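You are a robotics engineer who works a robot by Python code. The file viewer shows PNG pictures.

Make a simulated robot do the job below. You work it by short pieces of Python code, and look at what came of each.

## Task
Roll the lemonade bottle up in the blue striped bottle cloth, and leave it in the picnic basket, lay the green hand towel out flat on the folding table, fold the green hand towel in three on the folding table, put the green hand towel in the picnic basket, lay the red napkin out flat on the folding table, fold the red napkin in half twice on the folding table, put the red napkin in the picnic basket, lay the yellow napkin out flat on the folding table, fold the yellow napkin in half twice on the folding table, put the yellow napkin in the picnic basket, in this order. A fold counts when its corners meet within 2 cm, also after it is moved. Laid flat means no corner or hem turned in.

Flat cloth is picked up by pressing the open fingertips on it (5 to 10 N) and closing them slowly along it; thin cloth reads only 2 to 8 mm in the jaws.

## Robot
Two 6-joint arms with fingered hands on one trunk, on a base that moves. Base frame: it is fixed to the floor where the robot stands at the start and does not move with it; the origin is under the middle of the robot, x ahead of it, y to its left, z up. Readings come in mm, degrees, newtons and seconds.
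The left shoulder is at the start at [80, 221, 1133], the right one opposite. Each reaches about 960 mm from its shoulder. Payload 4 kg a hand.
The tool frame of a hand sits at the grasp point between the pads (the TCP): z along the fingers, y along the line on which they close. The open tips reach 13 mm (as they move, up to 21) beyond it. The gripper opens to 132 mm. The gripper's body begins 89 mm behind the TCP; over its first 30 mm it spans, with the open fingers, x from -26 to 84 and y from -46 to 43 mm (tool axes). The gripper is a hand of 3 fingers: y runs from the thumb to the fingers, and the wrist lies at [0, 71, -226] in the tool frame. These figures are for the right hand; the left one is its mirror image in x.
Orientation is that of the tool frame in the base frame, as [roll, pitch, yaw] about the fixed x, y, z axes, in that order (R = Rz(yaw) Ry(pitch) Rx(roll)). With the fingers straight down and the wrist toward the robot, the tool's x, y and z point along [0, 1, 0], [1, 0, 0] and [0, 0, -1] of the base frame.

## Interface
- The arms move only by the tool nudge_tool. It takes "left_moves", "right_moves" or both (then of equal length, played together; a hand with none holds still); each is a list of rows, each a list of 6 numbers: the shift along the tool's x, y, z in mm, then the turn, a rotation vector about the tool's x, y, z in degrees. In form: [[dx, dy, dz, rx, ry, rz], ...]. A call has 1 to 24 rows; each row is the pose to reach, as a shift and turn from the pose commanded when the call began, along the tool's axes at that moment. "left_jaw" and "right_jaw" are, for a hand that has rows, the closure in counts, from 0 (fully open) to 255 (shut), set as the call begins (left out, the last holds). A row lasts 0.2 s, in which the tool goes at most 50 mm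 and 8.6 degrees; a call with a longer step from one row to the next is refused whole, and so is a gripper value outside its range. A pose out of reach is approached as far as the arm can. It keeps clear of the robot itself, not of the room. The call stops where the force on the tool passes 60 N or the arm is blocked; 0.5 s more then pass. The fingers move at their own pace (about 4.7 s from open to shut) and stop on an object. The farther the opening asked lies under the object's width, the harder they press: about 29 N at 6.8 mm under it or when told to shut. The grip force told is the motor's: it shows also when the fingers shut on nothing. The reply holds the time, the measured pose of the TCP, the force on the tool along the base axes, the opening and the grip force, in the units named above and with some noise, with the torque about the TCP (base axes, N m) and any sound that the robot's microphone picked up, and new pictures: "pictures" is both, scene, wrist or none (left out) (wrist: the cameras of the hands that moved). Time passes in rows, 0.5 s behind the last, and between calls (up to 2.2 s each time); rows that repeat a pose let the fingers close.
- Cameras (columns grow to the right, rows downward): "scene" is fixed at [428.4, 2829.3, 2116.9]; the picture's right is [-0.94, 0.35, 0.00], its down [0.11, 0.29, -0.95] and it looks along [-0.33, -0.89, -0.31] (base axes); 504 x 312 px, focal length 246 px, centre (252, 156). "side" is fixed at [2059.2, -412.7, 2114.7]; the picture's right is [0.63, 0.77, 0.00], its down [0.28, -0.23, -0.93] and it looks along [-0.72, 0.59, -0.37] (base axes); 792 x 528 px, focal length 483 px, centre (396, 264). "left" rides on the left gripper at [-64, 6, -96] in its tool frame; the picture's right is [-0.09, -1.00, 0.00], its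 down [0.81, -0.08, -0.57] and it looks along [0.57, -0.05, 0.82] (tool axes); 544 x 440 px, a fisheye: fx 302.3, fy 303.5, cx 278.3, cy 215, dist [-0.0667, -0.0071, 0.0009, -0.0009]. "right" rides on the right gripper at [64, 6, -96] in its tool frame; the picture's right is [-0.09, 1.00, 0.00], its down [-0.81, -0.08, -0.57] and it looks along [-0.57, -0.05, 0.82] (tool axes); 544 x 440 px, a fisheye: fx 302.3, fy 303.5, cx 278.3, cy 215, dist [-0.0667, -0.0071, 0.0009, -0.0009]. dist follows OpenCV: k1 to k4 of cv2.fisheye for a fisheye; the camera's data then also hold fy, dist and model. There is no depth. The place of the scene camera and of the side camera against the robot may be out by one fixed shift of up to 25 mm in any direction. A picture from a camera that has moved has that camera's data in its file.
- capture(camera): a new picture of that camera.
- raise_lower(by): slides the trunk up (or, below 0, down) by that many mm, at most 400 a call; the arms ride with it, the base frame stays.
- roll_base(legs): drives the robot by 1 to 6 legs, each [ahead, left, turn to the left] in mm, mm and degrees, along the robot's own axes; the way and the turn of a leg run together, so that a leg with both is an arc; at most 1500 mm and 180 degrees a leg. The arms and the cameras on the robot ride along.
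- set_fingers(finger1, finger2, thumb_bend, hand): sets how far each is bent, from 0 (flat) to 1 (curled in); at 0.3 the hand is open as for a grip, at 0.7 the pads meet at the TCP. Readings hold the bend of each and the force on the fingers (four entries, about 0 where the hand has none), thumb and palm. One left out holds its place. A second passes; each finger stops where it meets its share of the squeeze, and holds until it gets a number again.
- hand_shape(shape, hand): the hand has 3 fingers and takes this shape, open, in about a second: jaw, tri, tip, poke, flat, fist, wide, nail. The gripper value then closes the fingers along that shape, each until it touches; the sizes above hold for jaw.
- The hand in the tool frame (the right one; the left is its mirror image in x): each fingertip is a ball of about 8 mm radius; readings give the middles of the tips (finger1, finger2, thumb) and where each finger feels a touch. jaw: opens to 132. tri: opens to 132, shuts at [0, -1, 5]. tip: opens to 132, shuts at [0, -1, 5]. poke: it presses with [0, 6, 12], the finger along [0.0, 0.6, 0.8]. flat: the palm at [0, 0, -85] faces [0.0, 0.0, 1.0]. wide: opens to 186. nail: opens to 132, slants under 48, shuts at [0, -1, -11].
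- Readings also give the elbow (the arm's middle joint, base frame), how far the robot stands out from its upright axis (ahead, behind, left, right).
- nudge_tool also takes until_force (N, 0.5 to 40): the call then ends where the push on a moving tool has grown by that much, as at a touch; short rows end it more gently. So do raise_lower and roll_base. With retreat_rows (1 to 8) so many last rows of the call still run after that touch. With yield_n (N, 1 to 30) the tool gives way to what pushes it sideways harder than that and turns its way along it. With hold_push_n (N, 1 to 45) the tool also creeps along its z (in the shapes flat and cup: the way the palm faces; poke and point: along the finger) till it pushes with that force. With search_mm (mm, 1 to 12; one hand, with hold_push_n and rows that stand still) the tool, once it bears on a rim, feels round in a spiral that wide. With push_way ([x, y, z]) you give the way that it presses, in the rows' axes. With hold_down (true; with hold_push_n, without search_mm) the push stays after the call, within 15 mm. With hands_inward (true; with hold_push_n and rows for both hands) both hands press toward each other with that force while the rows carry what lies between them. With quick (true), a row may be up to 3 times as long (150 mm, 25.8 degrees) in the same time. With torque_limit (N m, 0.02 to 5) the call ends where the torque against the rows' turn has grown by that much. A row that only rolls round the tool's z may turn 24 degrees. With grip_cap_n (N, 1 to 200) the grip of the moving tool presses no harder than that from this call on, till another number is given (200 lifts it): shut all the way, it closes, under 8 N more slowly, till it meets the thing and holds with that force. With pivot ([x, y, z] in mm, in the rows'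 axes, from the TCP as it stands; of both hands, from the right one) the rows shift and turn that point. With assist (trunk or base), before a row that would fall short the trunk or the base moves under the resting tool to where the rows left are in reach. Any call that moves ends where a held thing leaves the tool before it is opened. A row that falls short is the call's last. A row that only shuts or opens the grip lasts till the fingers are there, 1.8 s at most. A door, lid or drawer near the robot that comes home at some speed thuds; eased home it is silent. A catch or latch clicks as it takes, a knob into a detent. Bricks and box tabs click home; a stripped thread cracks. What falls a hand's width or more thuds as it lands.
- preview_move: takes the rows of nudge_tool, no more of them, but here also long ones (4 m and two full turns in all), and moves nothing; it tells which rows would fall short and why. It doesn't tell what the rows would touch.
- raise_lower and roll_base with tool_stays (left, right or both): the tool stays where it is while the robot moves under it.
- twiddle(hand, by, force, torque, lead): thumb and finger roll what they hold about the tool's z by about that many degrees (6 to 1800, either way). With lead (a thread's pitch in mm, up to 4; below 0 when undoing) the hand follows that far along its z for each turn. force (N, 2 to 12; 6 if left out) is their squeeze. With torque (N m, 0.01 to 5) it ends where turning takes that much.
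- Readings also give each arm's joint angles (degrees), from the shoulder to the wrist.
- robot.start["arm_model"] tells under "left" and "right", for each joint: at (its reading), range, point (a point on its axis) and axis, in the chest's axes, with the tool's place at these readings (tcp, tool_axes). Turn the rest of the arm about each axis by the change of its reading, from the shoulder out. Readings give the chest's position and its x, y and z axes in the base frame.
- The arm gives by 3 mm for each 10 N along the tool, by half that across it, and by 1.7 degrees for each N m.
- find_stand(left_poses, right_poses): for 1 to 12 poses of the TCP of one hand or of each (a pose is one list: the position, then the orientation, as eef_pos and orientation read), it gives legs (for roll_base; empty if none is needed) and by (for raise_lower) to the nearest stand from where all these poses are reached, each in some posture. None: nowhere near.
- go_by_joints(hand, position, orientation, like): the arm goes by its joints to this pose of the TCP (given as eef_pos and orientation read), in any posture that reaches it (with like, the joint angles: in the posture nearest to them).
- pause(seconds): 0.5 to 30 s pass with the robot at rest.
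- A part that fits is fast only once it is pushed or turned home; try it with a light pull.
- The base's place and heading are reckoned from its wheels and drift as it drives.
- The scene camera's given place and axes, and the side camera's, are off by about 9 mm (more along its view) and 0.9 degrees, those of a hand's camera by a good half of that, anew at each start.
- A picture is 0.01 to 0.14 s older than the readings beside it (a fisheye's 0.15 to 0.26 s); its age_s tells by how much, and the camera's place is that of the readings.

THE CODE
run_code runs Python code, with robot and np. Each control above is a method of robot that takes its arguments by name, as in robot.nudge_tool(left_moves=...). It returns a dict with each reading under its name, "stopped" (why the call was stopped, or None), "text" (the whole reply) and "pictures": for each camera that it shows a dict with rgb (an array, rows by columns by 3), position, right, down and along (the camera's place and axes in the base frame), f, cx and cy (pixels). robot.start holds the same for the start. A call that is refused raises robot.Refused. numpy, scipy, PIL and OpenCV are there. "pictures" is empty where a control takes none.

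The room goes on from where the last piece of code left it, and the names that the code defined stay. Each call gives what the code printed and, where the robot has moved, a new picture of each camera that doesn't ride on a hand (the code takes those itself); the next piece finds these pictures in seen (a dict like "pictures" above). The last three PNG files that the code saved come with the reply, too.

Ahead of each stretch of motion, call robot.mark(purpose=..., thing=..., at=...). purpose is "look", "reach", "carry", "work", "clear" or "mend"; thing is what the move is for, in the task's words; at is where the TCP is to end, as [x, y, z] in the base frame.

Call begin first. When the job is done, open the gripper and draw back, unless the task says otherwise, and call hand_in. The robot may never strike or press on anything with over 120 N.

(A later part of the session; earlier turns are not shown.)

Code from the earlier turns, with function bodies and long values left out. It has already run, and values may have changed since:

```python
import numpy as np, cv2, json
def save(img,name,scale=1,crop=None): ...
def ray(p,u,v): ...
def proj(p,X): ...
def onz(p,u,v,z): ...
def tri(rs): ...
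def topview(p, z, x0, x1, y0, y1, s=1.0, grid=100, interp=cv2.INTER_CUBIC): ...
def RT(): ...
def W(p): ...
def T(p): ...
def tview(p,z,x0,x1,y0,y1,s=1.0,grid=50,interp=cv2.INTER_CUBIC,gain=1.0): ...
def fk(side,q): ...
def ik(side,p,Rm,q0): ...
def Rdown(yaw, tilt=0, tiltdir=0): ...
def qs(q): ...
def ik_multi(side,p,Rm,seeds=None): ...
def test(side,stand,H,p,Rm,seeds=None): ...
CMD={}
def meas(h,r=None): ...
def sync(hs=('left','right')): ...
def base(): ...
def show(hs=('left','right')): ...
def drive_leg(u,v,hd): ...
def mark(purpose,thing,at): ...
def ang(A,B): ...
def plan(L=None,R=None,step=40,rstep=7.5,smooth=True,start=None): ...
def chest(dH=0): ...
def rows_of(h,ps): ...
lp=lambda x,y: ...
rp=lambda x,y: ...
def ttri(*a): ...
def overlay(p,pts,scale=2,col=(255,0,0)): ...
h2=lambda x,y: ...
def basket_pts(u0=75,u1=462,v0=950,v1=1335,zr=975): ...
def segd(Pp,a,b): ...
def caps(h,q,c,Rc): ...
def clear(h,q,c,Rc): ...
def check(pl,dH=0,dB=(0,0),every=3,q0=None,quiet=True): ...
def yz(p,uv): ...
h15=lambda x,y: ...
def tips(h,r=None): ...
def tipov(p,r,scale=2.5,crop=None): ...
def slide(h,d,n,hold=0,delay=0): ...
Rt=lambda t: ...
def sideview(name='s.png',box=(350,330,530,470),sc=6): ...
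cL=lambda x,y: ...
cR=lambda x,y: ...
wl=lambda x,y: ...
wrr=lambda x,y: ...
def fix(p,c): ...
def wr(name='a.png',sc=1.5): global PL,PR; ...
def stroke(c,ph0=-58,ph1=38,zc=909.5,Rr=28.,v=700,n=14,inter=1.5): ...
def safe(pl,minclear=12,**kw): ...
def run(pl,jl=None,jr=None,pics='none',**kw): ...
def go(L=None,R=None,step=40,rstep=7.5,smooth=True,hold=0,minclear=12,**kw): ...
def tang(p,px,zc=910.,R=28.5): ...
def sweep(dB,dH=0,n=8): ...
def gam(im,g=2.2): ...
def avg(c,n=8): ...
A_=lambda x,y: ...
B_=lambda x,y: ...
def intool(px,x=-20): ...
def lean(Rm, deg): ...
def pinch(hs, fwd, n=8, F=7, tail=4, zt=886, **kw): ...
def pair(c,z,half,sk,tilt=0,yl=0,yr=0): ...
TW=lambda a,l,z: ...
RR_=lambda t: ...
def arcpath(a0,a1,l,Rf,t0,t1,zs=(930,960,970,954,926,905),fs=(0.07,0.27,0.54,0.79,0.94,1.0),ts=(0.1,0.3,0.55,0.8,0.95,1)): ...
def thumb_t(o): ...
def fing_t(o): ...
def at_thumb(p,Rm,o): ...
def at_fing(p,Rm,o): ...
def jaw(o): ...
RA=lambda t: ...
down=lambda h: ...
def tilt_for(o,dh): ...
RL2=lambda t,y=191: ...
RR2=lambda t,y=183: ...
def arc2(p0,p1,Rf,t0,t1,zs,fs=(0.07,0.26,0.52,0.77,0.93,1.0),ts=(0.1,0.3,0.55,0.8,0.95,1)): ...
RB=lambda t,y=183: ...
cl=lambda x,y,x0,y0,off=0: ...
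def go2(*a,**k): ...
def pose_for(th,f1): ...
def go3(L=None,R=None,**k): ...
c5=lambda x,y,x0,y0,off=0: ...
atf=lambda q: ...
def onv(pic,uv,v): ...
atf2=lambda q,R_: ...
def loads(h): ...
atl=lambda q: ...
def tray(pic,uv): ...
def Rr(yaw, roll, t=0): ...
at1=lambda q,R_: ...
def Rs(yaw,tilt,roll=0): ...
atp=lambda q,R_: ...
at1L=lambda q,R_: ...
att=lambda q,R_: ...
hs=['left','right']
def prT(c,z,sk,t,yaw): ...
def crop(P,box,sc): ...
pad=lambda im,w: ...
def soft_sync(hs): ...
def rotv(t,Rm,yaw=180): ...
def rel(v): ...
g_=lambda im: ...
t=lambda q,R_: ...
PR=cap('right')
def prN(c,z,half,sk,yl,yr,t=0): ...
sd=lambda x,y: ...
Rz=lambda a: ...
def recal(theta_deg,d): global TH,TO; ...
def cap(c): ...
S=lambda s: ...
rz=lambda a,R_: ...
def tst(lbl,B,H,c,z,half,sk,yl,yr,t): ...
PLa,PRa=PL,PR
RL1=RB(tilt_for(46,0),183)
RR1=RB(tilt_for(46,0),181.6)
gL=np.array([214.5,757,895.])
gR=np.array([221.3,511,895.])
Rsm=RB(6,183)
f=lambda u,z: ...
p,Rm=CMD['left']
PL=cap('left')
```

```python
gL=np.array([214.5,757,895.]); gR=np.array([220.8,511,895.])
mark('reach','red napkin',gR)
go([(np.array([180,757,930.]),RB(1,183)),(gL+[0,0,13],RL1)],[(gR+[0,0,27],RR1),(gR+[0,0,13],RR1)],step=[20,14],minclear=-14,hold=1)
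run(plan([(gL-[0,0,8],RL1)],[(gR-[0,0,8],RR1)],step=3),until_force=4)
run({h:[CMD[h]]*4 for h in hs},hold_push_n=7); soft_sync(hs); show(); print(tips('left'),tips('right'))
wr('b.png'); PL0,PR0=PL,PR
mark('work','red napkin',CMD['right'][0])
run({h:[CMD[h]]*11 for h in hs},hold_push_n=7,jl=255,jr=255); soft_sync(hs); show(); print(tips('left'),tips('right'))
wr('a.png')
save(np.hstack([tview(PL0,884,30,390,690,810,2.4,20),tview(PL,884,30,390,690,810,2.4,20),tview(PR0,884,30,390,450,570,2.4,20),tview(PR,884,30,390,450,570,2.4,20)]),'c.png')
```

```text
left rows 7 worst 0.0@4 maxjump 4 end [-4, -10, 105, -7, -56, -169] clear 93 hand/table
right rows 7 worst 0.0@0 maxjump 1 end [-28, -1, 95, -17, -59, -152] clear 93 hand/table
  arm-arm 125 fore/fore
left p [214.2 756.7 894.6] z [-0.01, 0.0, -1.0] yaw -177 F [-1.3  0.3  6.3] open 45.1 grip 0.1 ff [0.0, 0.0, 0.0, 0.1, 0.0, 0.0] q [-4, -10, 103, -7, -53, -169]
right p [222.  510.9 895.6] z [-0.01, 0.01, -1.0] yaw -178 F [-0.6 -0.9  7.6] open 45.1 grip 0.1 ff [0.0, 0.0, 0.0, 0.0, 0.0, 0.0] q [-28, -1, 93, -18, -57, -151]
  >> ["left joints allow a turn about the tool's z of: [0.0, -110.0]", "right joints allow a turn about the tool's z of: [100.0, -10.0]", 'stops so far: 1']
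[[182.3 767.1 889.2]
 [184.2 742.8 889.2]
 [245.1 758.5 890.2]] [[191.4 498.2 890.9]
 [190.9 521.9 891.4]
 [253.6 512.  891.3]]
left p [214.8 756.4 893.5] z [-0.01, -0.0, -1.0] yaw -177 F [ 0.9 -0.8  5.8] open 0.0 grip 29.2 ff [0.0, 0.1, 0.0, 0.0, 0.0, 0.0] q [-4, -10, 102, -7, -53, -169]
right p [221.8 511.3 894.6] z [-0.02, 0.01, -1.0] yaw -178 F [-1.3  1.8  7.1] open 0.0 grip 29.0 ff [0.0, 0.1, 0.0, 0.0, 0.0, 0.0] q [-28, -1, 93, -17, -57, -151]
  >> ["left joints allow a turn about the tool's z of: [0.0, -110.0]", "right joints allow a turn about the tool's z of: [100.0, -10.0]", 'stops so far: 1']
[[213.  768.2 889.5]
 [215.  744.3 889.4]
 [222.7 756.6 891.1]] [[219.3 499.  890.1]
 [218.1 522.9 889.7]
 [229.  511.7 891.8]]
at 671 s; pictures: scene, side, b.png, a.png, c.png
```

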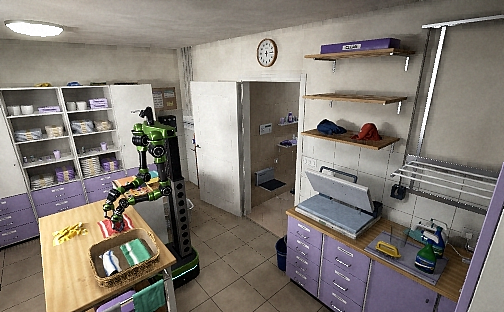

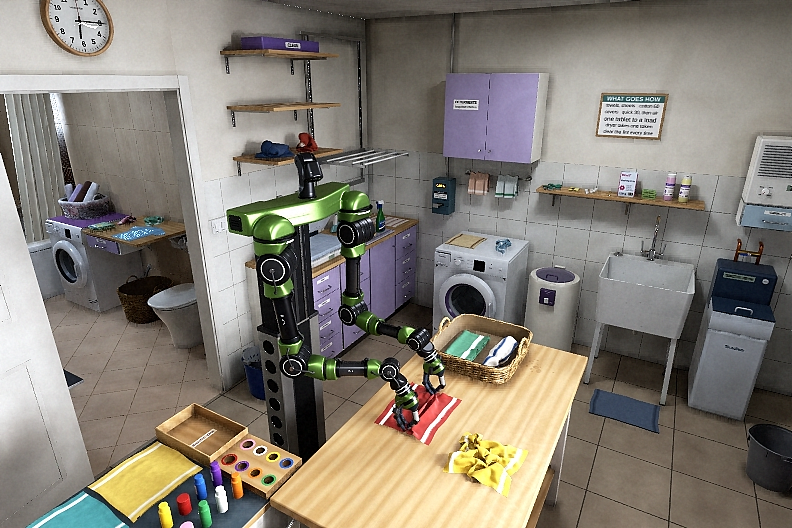

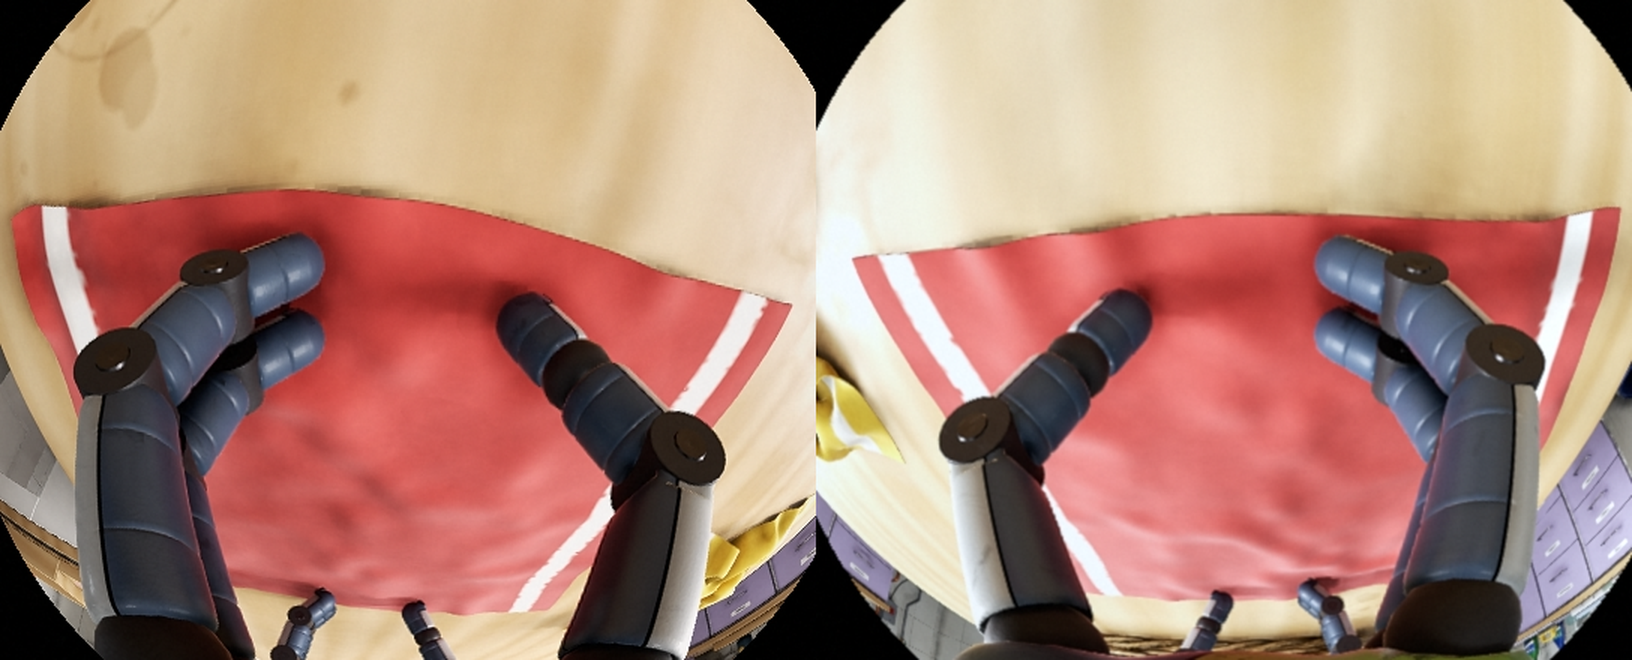

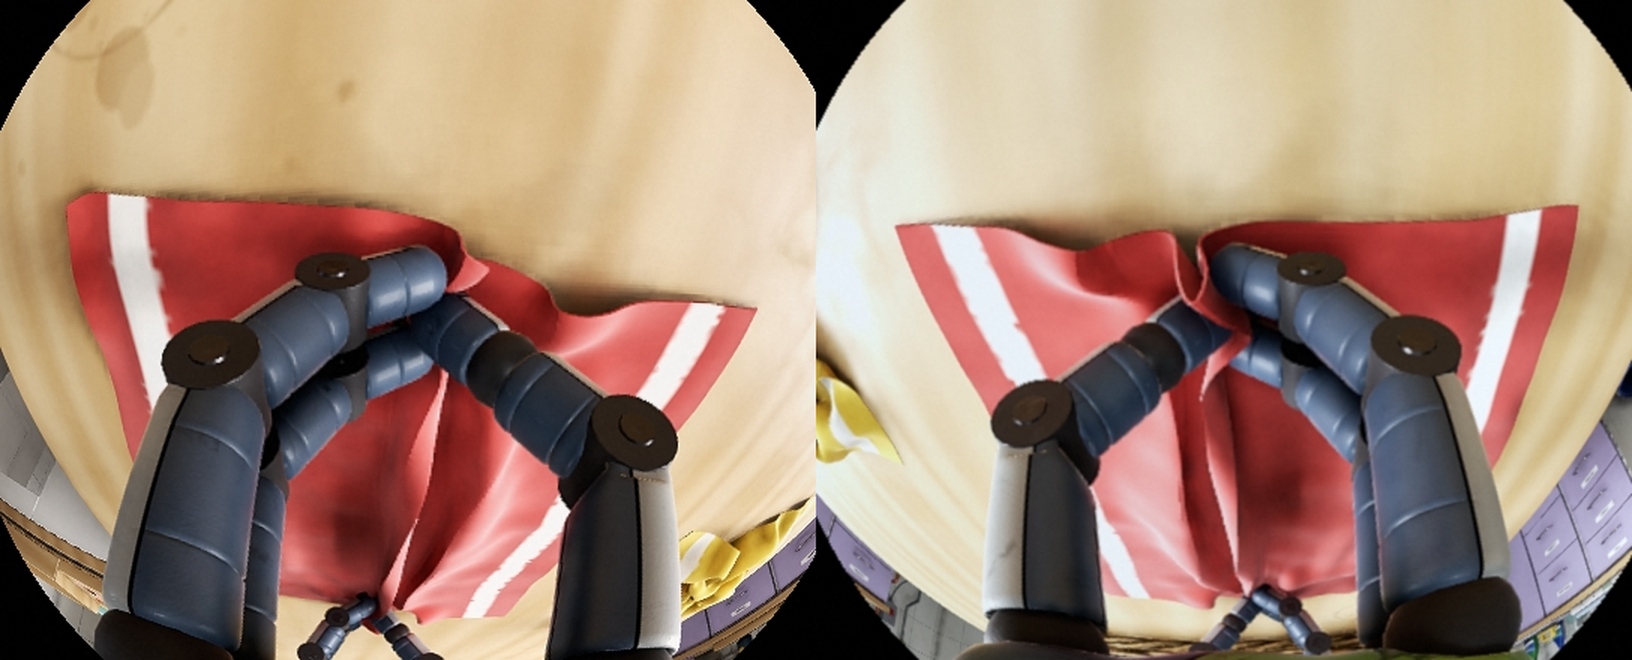

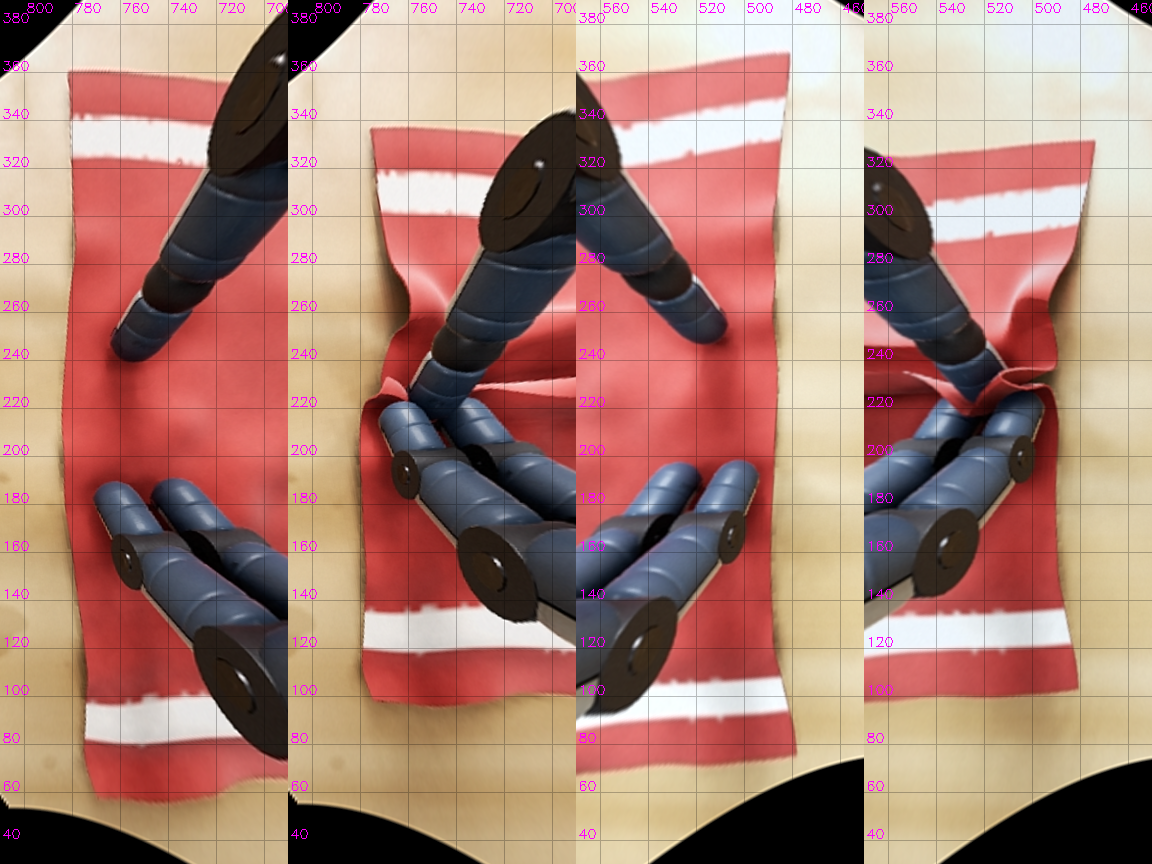

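```python
pL,RL=CMD['left']; pR,RR=CMD['right']
c0=(pL+pR)[:2]/2; half=np.linalg.norm((pL-pR)[:2])/2; sk0=np.degrees(np.arctan2(pR[0]-pL[0],pL[1]-pR[1])); print(c0,half,sk0)
W_=[prN(c0,912,half,sk0,1.4,0,-1),prN(c0,980,half,sk0,1.4,0,0),prN(c0+[8,10],1040,half,sk0+3,1.4,0,2),prN((255,715),1065,half,20,0,-3,4)]
mark('work','red napkin',W_[-1][1][0])
go3([w[0] for w in W_],[w[1] for w in W_],step=[9,20,22,24],minclear=-14); show()
wr('a.png'); sideview('s.png',(370,330,520,440),6)
```

```text
[218.3 633.9] 122.60979773248135 1.6338512422558644
left rows 13 worst 0.0@5 maxjump 3 end [5, -8, 128, -12, -78, -165] clear 83 hand/table
right rows 13 worst 0.0@6 maxjump 5 end [-32, 16, 100, -9, -73, -168] clear 84 hand/table
  arm-arm 121 fore/fore
left p [ 212.8  830.5 1064.2] z [0.06, 0.03, -1.0] yaw -160 F [-0.1 -1.   0.9] open 0.0 grip 29.0 ff [0.0, 0.0, 0.0, 0.0, 0.0, 0.0] q [5, -8, 129, -12, -78, -166]
right p [ 296.3  600.1 1062.8] z [0.06, 0.03, -1.0] yaw -163 F [-0.7  0.2 -0.7] open 0.0 grip 29.3 ff [0.1, 0.1, 0.1, 0.0, 0.0, 0.0] q [-32, 15, 101, -9, -73, -168]
  >> ["left joints allow a turn about the tool's z of: [0.0, -70.0]", "right joints allow a turn about the tool's z of: [90.0, 0.0]", 'stops so far: 1']
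at 676 s; pictures: scene, side, a.png, s.png
```

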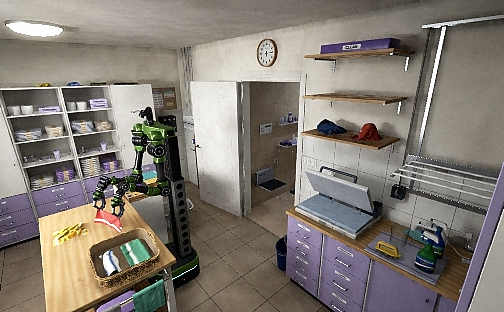

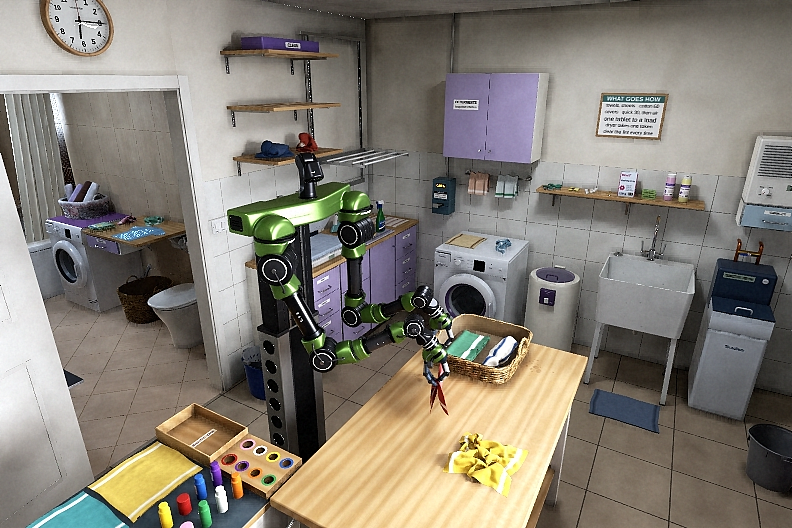

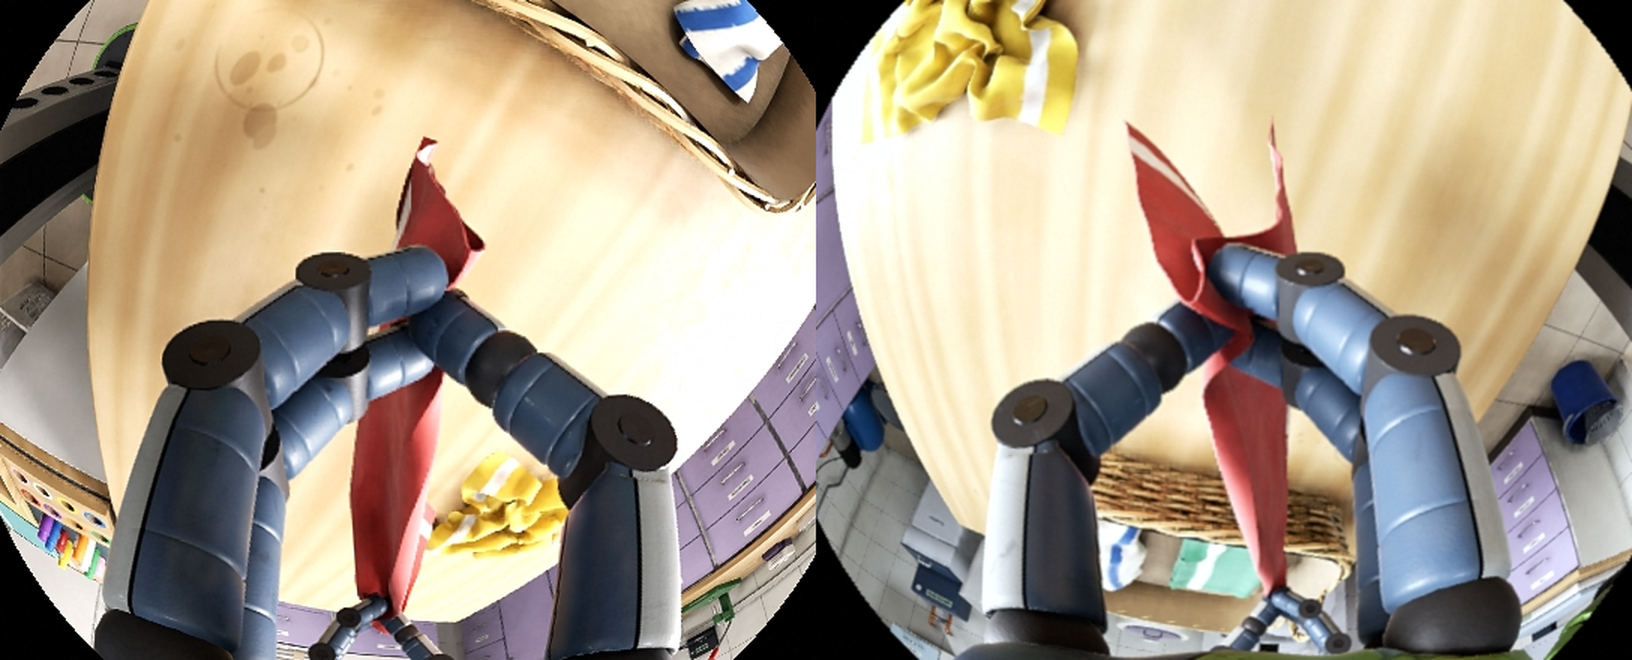

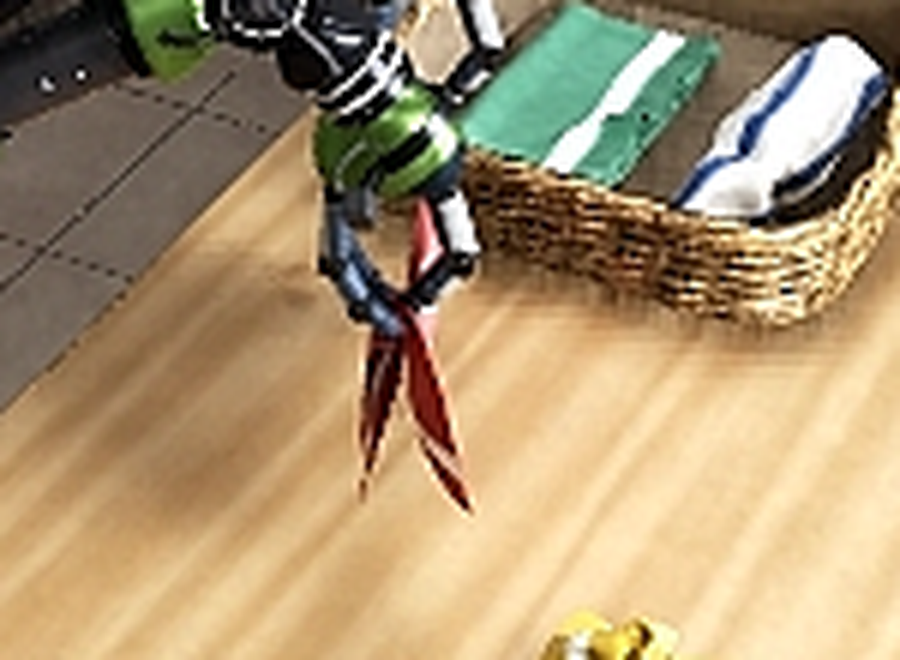

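```python
ps=cap('side'); ps['rgb']=avg('side',10)
sd=lambda x,y:(370+x/6-0.5,330+y/6-0.5)
print('near R',ttri((PR,wrr(1273,117)),(ps,sd(362,502))),'far R',ttri((PR,wrr(1126,121)),(ps,sd(472,513))))
print('fingers R in side',proj(ps,W(tips('right')[0])),sd(388,325))
sk1=38; d1=np.array([np.cos(np.radians(sk1)),np.sin(np.radians(sk1))]); F1=np.array([160,678.])
def lay1(zt):
    return [prN(F1+s*d1,z,half,sk1,0,yr,t) for s,z,yr,t in ((185,zt+22,-14,16),(150,zt,-14,20),(95,zt-13,-14,20),(45,zt-50,-13,20),(14,928,-12,20),(0,904,-12,20))]
W_=lay1(1015)
pl=plan([w[0] for w in W_],[w[1] for w in W_],step=[22,14,14,15,15,10]); check(pl,quiet=False,every=4)
```

```text
near R (array([291.7, 566.9, 940.8]), array([1.1, 1.1])) far R (array([360.2, 579.5, 952.4]), array([1.2, 1.2]))
fingers R in side [435.4 384.3] (434.1666666666667, 383.6666666666667)
left rows 24 worst 0.0@5 maxjump 5 end [-33, -31, 113, -61, -72, -91] clear 82 hand/table
  0 [ 220.  849. 1062.] [7, -8, 127, -13, -75, -164] e=0 elbow=[-181.  784. 1144.]
  4 [ 230.  887. 1044.] [8, -10, 124, -25, -66, -151] e=0 elbow=[-197.  782. 1145.]
  8 [ 205.  869. 1016.] [1, -18, 123, -39, -59, -135] e=0 elbow=[-247.  787. 1152.]
  12 [ 164.  837. 1004.] [-7, -25, 126, -47, -62, -124] e=0 elbow=[-287.  806. 1164.]
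  16 [126. 807. 973.] [-18, -30, 123, -54, -65, -111] e=0 elbow=[-309.  838. 1175.]
  20 [ 96. 784. 929.] [-29, -31, 117, -60, -70, -97] e=0 elbow=[-307.  870. 1180.]
  23 [ 85. 775. 904.] [-33, -31, 113, -61, -72, -91] e=0 elbow=[-299.  880. 1180.]
right rows 24 worst 6.6@23 maxjump 7 end [-32, -6, 94, -3, -28, -172] clear 82 hand/table
  0 [ 323.  628. 1062.] [-33, 19, 94, -9, -68, -167] e=0 elbow=[ -47.  426. 1179.]
  4 [ 378.  692. 1044.] [-35, 26, 78, -7, -51, -167] e=0 elbow=[ -16.  451. 1201.]
  8 [ 356.  676. 1016.] [-34, 18, 84, -5, -42, -169] e=0 elbow=[ -57.  423. 1175.]
  12 [ 315.  643. 1004.] [-33, 9, 93, -4, -43, -170] e=0 elbow=[-101.  394. 1156.]
  16 [277. 614. 973.] [-32, 2, 97, -2, -39, -172] e=0 elbow=[-142.  368. 1147.]
  18 [261. 601. 951.] [-32, -2, 97, -3, -36, -172] e=3 elbow=[-161.  358. 1145.]
  19 [253. 595. 940.] [-32, -3, 97, -3, -34, -172] e=5 elbow=[-169.  353. 1144.]
  20 [247. 590. 929.] [-32, -4, 96, -3, -32, -172] e=6 elbow=[-175.  349. 1144.]
  21 [242. 587. 920.] [-32, -5, 95, -3, -31, -172] e=6 elbow=[-179.  347. 1144.]
  22 [238. 584. 911.] [-32, -6, 95, -3, -29, -172] e=7 elbow=[-183.  345. 1144.]
  23 [235. 581. 904.] [-32, -6, 94, -3, -28, -172] e=7 elbow=[-185.  344. 1144.]
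  arm-arm 101 fore/fore
at 676 s; pictures: none, as the robot has not moved
```

```python
F1=np.array([168,680.])
def lay1(zt):
    return [prN(F1+s*d1,z,half,sk1,0,yr,t) for s,z,yr,t in ((180,zt+22,-14,16),(148,zt,-14,20),(92,zt-13,-14.5,20),(44,zt-46,-15,20),(14,926,-15,20),(0,904,-15,20))]
W_=lay1(1003)
pl=plan([w[0] for w in W_],[w[1] for w in W_],step=[24,14,14,15,15,10]); safe(pl,-14)
pv=robot.preview_move(left_moves=rows_of('left',pl['left'][:24]),right_moves=rows_of('right',pl['right'][:24])); print(pv['text'] if isinstance(pv,dict) else pv)
```

```text
left rows 22 worst 0.0@5 maxjump 5 end [-31, -31, 112, -61, -70, -92] clear 82 hand/table
right rows 22 worst 0.0@1 maxjump 8 end [-31, -5, 92, -3, -28, -170] clear 82 hand/table
  arm-arm 104 fore/fore
every row is in reach
left fingertips at the last pose, as now bent (base frame): [[719.0, 778.0, 900.0], [740.0, 767.0, 900.0], [733.0, 779.0, 904.0]]
right fingertips at the last pose, as now bent (base frame): [[953.0, 645.0, 896.0], [935.0, 661.0, 898.0], [950.0, 659.0, 902.0]]
at 676 s; pictures: scene, side
```

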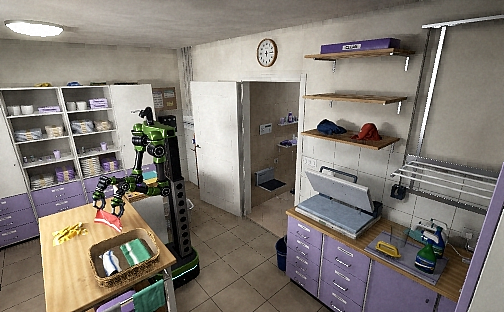

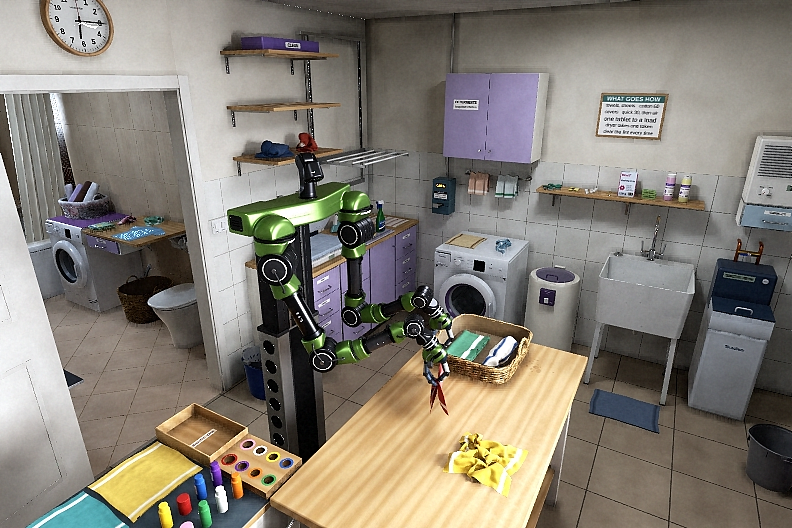

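```python
mark('work','red napkin',W_[-1][1][0])
go3([w[0] for w in W_],[w[1] for w in W_],step=[24,14,14,15,15,10],minclear=-14); show(); print(tips('left'),tips('right'))
wr('a.png'); sideview('s.png',(360,350,500,450),7)
PL['rgb']=avg('left',4); PR['rgb']=avg('right',4)
save(np.hstack([tview(PL,886,40,420,520,920,2,20),tview(PR,886,40,420,520,920,2,20)]),'b.png')
```

```text
left rows 22 worst 0.0@5 maxjump 5 end [-31, -31, 112, -61, -70, -92] clear 82 hand/table
right rows 22 worst 0.0@1 maxjump 8 end [-31, -5, 92, -3, -28, -170] clear 82 hand/table
  arm-arm 104 fore/fore
left p [ 91.5 777.3 904.2] z [0.27, 0.21, -0.94] yaw -142 F [ 1.2 -2.1  0.7] open 0.0 grip 28.4 ff [0.0, 0.0, 0.0, 0.0, 0.0, 0.2] q [-31, -31, 113, -61, -70, -92]
right p [242.4 582.9 902.4] z [0.27, 0.2, -0.94] yaw -158 F [-0.   0.7 -1.2] open 0.0 grip 28.9 ff [0.0, 0.0, 0.0, 0.0, 0.1, 0.0] q [-31, -5, 92, -4, -28, -170]
  >> ["left joints allow a turn about the tool's z of: [40.0, -80.0]", "right joints allow a turn about the tool's z of: [350.0, 0.0]", 'stops so far: 1']
[[ 84.5 786.8 900.1]
 [ 99.7 768.4 900.1]
 [ 98.2 782.1 904.7]] [[246.9 572.3 896.6]
 [236.2 593.4 897.5]
 [249.1 585.9 902.4]]
at 681 s; pictures: scene, side, a.png, s.png, b.png
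```

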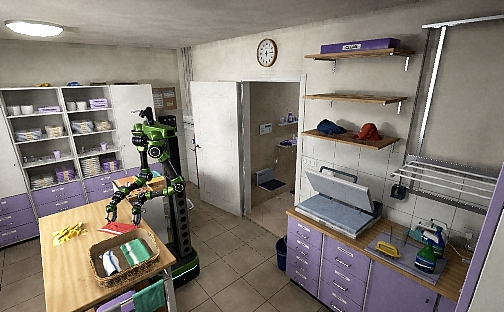

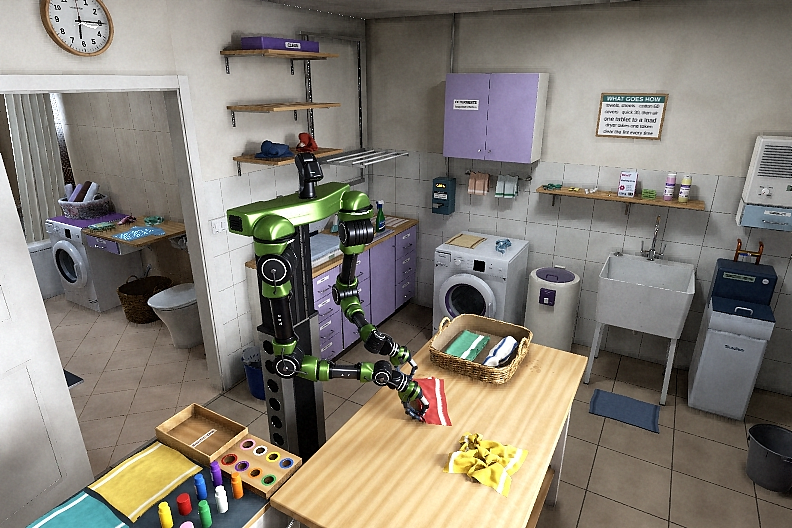

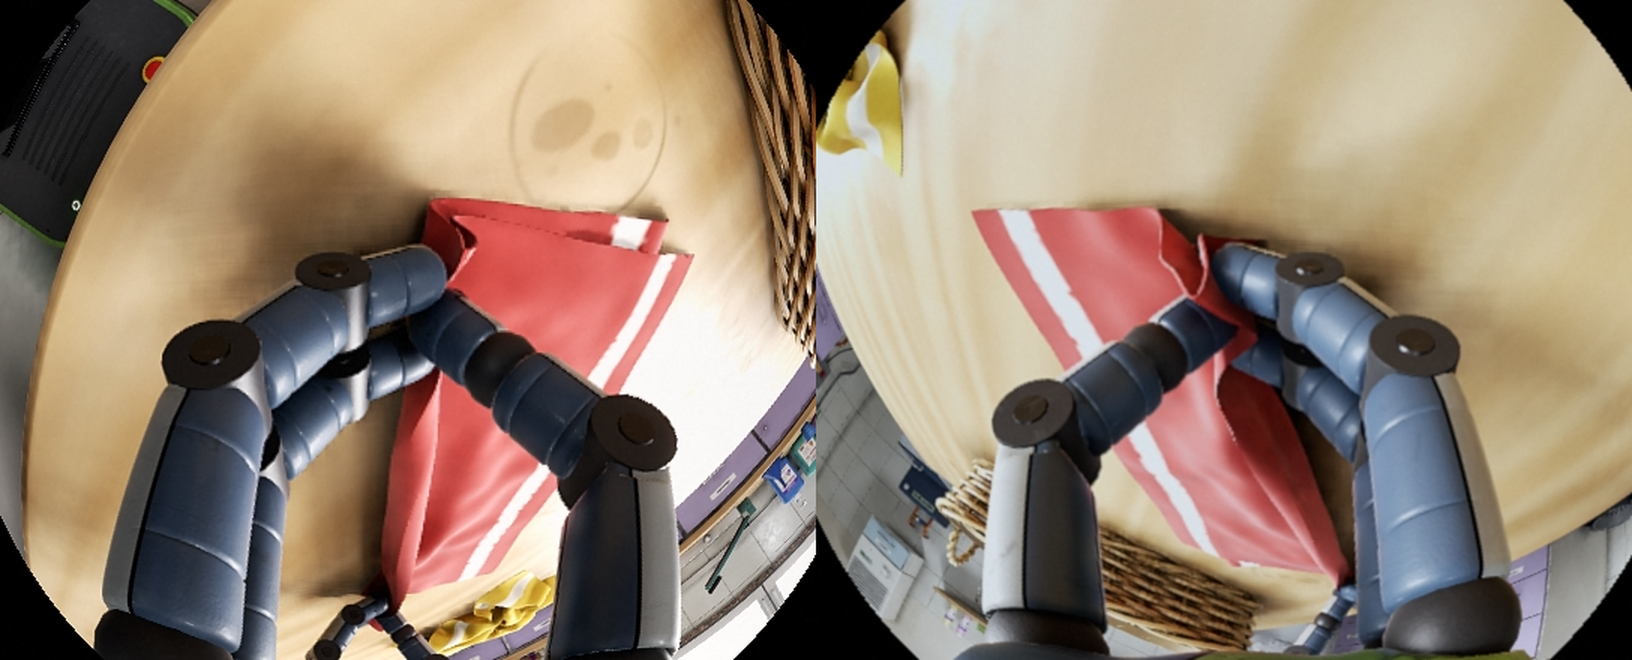

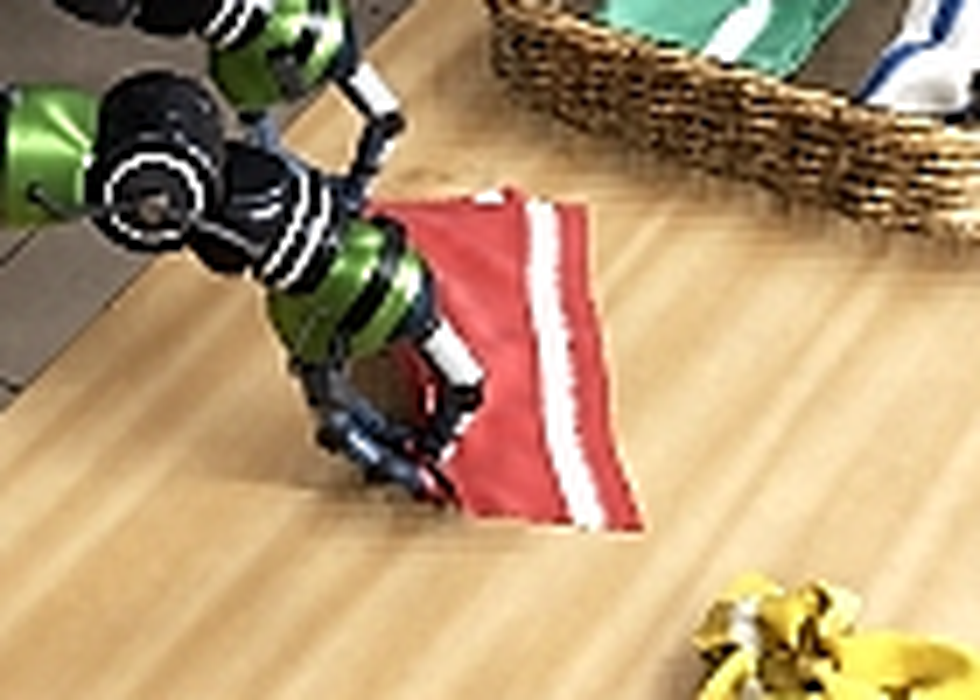

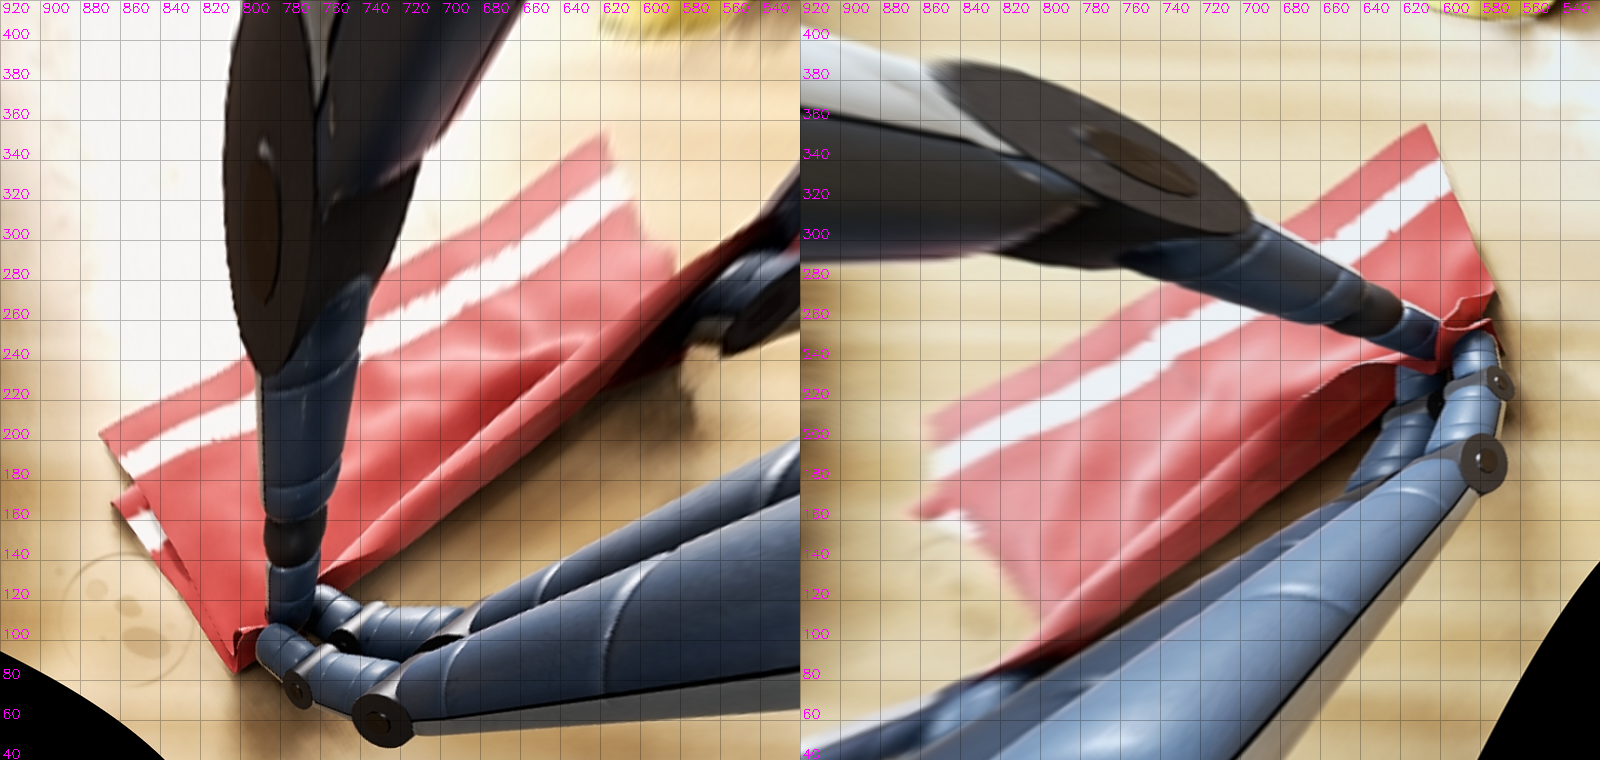

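```python
import inspect
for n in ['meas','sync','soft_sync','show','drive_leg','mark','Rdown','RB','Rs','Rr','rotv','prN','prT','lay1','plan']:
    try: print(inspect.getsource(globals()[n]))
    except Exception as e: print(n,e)
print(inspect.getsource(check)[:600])
show(hs)
wr('a.png',1.5)
S=cap('side'); S['rgb']=avg('side',8)
save(g_(tview(S,883,0,750,350,1000,s=1.3)),'t.png')
save(S['rgb'],'s.png',5,(330,310,560,480))
```

```text
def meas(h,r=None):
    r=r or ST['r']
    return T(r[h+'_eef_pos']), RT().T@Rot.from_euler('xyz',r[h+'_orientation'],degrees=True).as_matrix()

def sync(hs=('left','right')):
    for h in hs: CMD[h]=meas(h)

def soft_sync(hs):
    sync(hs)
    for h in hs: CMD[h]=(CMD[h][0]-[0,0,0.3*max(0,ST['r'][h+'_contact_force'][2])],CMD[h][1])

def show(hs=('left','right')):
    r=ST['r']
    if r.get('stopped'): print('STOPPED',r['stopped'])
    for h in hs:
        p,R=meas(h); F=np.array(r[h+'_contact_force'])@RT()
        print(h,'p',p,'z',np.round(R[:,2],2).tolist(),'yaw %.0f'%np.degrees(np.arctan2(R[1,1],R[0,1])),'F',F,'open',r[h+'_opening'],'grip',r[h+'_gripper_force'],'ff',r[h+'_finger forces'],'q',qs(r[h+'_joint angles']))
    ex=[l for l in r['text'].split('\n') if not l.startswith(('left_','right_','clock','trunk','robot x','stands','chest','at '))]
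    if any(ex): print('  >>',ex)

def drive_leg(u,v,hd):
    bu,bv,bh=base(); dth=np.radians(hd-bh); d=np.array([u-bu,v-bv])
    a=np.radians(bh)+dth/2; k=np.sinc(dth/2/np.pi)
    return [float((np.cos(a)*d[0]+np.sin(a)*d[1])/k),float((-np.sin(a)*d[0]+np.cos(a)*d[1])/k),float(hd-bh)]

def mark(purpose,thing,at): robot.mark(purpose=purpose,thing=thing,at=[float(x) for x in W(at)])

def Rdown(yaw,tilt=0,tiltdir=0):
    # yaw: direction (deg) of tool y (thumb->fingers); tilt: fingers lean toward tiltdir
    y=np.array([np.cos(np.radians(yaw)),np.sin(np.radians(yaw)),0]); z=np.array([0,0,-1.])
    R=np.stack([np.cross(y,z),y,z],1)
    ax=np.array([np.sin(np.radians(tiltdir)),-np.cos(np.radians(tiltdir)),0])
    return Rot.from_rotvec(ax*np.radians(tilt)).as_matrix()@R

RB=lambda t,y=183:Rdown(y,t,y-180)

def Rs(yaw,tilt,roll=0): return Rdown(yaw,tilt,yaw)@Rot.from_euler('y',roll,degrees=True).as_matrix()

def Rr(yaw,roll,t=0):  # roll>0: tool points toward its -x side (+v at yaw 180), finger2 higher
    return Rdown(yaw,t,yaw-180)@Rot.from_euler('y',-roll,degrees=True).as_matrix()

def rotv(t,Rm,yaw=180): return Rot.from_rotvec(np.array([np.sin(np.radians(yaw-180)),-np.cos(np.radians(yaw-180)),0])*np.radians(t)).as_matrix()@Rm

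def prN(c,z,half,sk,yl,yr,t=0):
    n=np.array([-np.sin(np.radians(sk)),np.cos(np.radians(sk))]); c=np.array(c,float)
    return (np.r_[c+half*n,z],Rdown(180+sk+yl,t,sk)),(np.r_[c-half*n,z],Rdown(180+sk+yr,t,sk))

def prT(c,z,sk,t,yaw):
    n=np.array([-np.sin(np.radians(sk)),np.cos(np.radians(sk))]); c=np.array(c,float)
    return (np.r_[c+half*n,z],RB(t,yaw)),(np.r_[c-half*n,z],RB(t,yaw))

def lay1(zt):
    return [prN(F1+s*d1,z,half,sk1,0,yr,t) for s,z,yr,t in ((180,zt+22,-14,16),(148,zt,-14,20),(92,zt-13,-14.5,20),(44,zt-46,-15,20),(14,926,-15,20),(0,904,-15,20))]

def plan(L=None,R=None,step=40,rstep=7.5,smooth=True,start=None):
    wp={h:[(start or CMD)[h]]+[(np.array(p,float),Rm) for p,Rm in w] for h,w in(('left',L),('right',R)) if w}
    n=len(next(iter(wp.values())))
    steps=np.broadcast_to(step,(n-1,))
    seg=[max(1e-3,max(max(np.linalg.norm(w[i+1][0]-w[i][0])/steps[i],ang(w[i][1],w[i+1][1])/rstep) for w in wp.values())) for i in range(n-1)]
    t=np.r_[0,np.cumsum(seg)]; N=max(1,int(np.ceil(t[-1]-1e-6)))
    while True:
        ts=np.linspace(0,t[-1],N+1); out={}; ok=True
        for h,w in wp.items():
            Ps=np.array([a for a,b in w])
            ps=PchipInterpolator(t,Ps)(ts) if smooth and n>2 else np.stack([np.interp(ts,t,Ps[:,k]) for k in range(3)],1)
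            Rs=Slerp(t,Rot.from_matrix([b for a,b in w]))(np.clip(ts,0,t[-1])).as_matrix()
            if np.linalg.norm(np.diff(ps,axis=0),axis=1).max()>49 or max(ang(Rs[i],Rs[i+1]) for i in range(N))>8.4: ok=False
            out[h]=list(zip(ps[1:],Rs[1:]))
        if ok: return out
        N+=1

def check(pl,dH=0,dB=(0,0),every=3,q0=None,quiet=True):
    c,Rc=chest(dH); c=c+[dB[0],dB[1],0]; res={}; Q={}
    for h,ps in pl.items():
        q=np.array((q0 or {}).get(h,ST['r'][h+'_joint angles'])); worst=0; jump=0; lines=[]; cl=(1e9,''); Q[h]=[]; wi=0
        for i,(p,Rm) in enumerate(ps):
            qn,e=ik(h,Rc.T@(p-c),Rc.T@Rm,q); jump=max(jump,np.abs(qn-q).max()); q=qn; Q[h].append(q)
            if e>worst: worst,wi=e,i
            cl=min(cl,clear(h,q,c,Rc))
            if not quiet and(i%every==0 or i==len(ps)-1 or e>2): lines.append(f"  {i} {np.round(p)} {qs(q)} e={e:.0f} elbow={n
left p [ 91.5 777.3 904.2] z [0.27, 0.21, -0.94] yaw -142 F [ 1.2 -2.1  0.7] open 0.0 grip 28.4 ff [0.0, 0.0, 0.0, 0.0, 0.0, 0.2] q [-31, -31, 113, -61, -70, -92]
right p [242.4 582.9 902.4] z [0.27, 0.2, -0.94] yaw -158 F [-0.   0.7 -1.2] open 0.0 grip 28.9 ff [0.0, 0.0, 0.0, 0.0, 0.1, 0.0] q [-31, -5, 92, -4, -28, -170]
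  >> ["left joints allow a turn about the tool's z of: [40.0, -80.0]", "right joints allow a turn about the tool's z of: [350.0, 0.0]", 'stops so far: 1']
at 681 s; pictures: a.png, t.png, s.png
```

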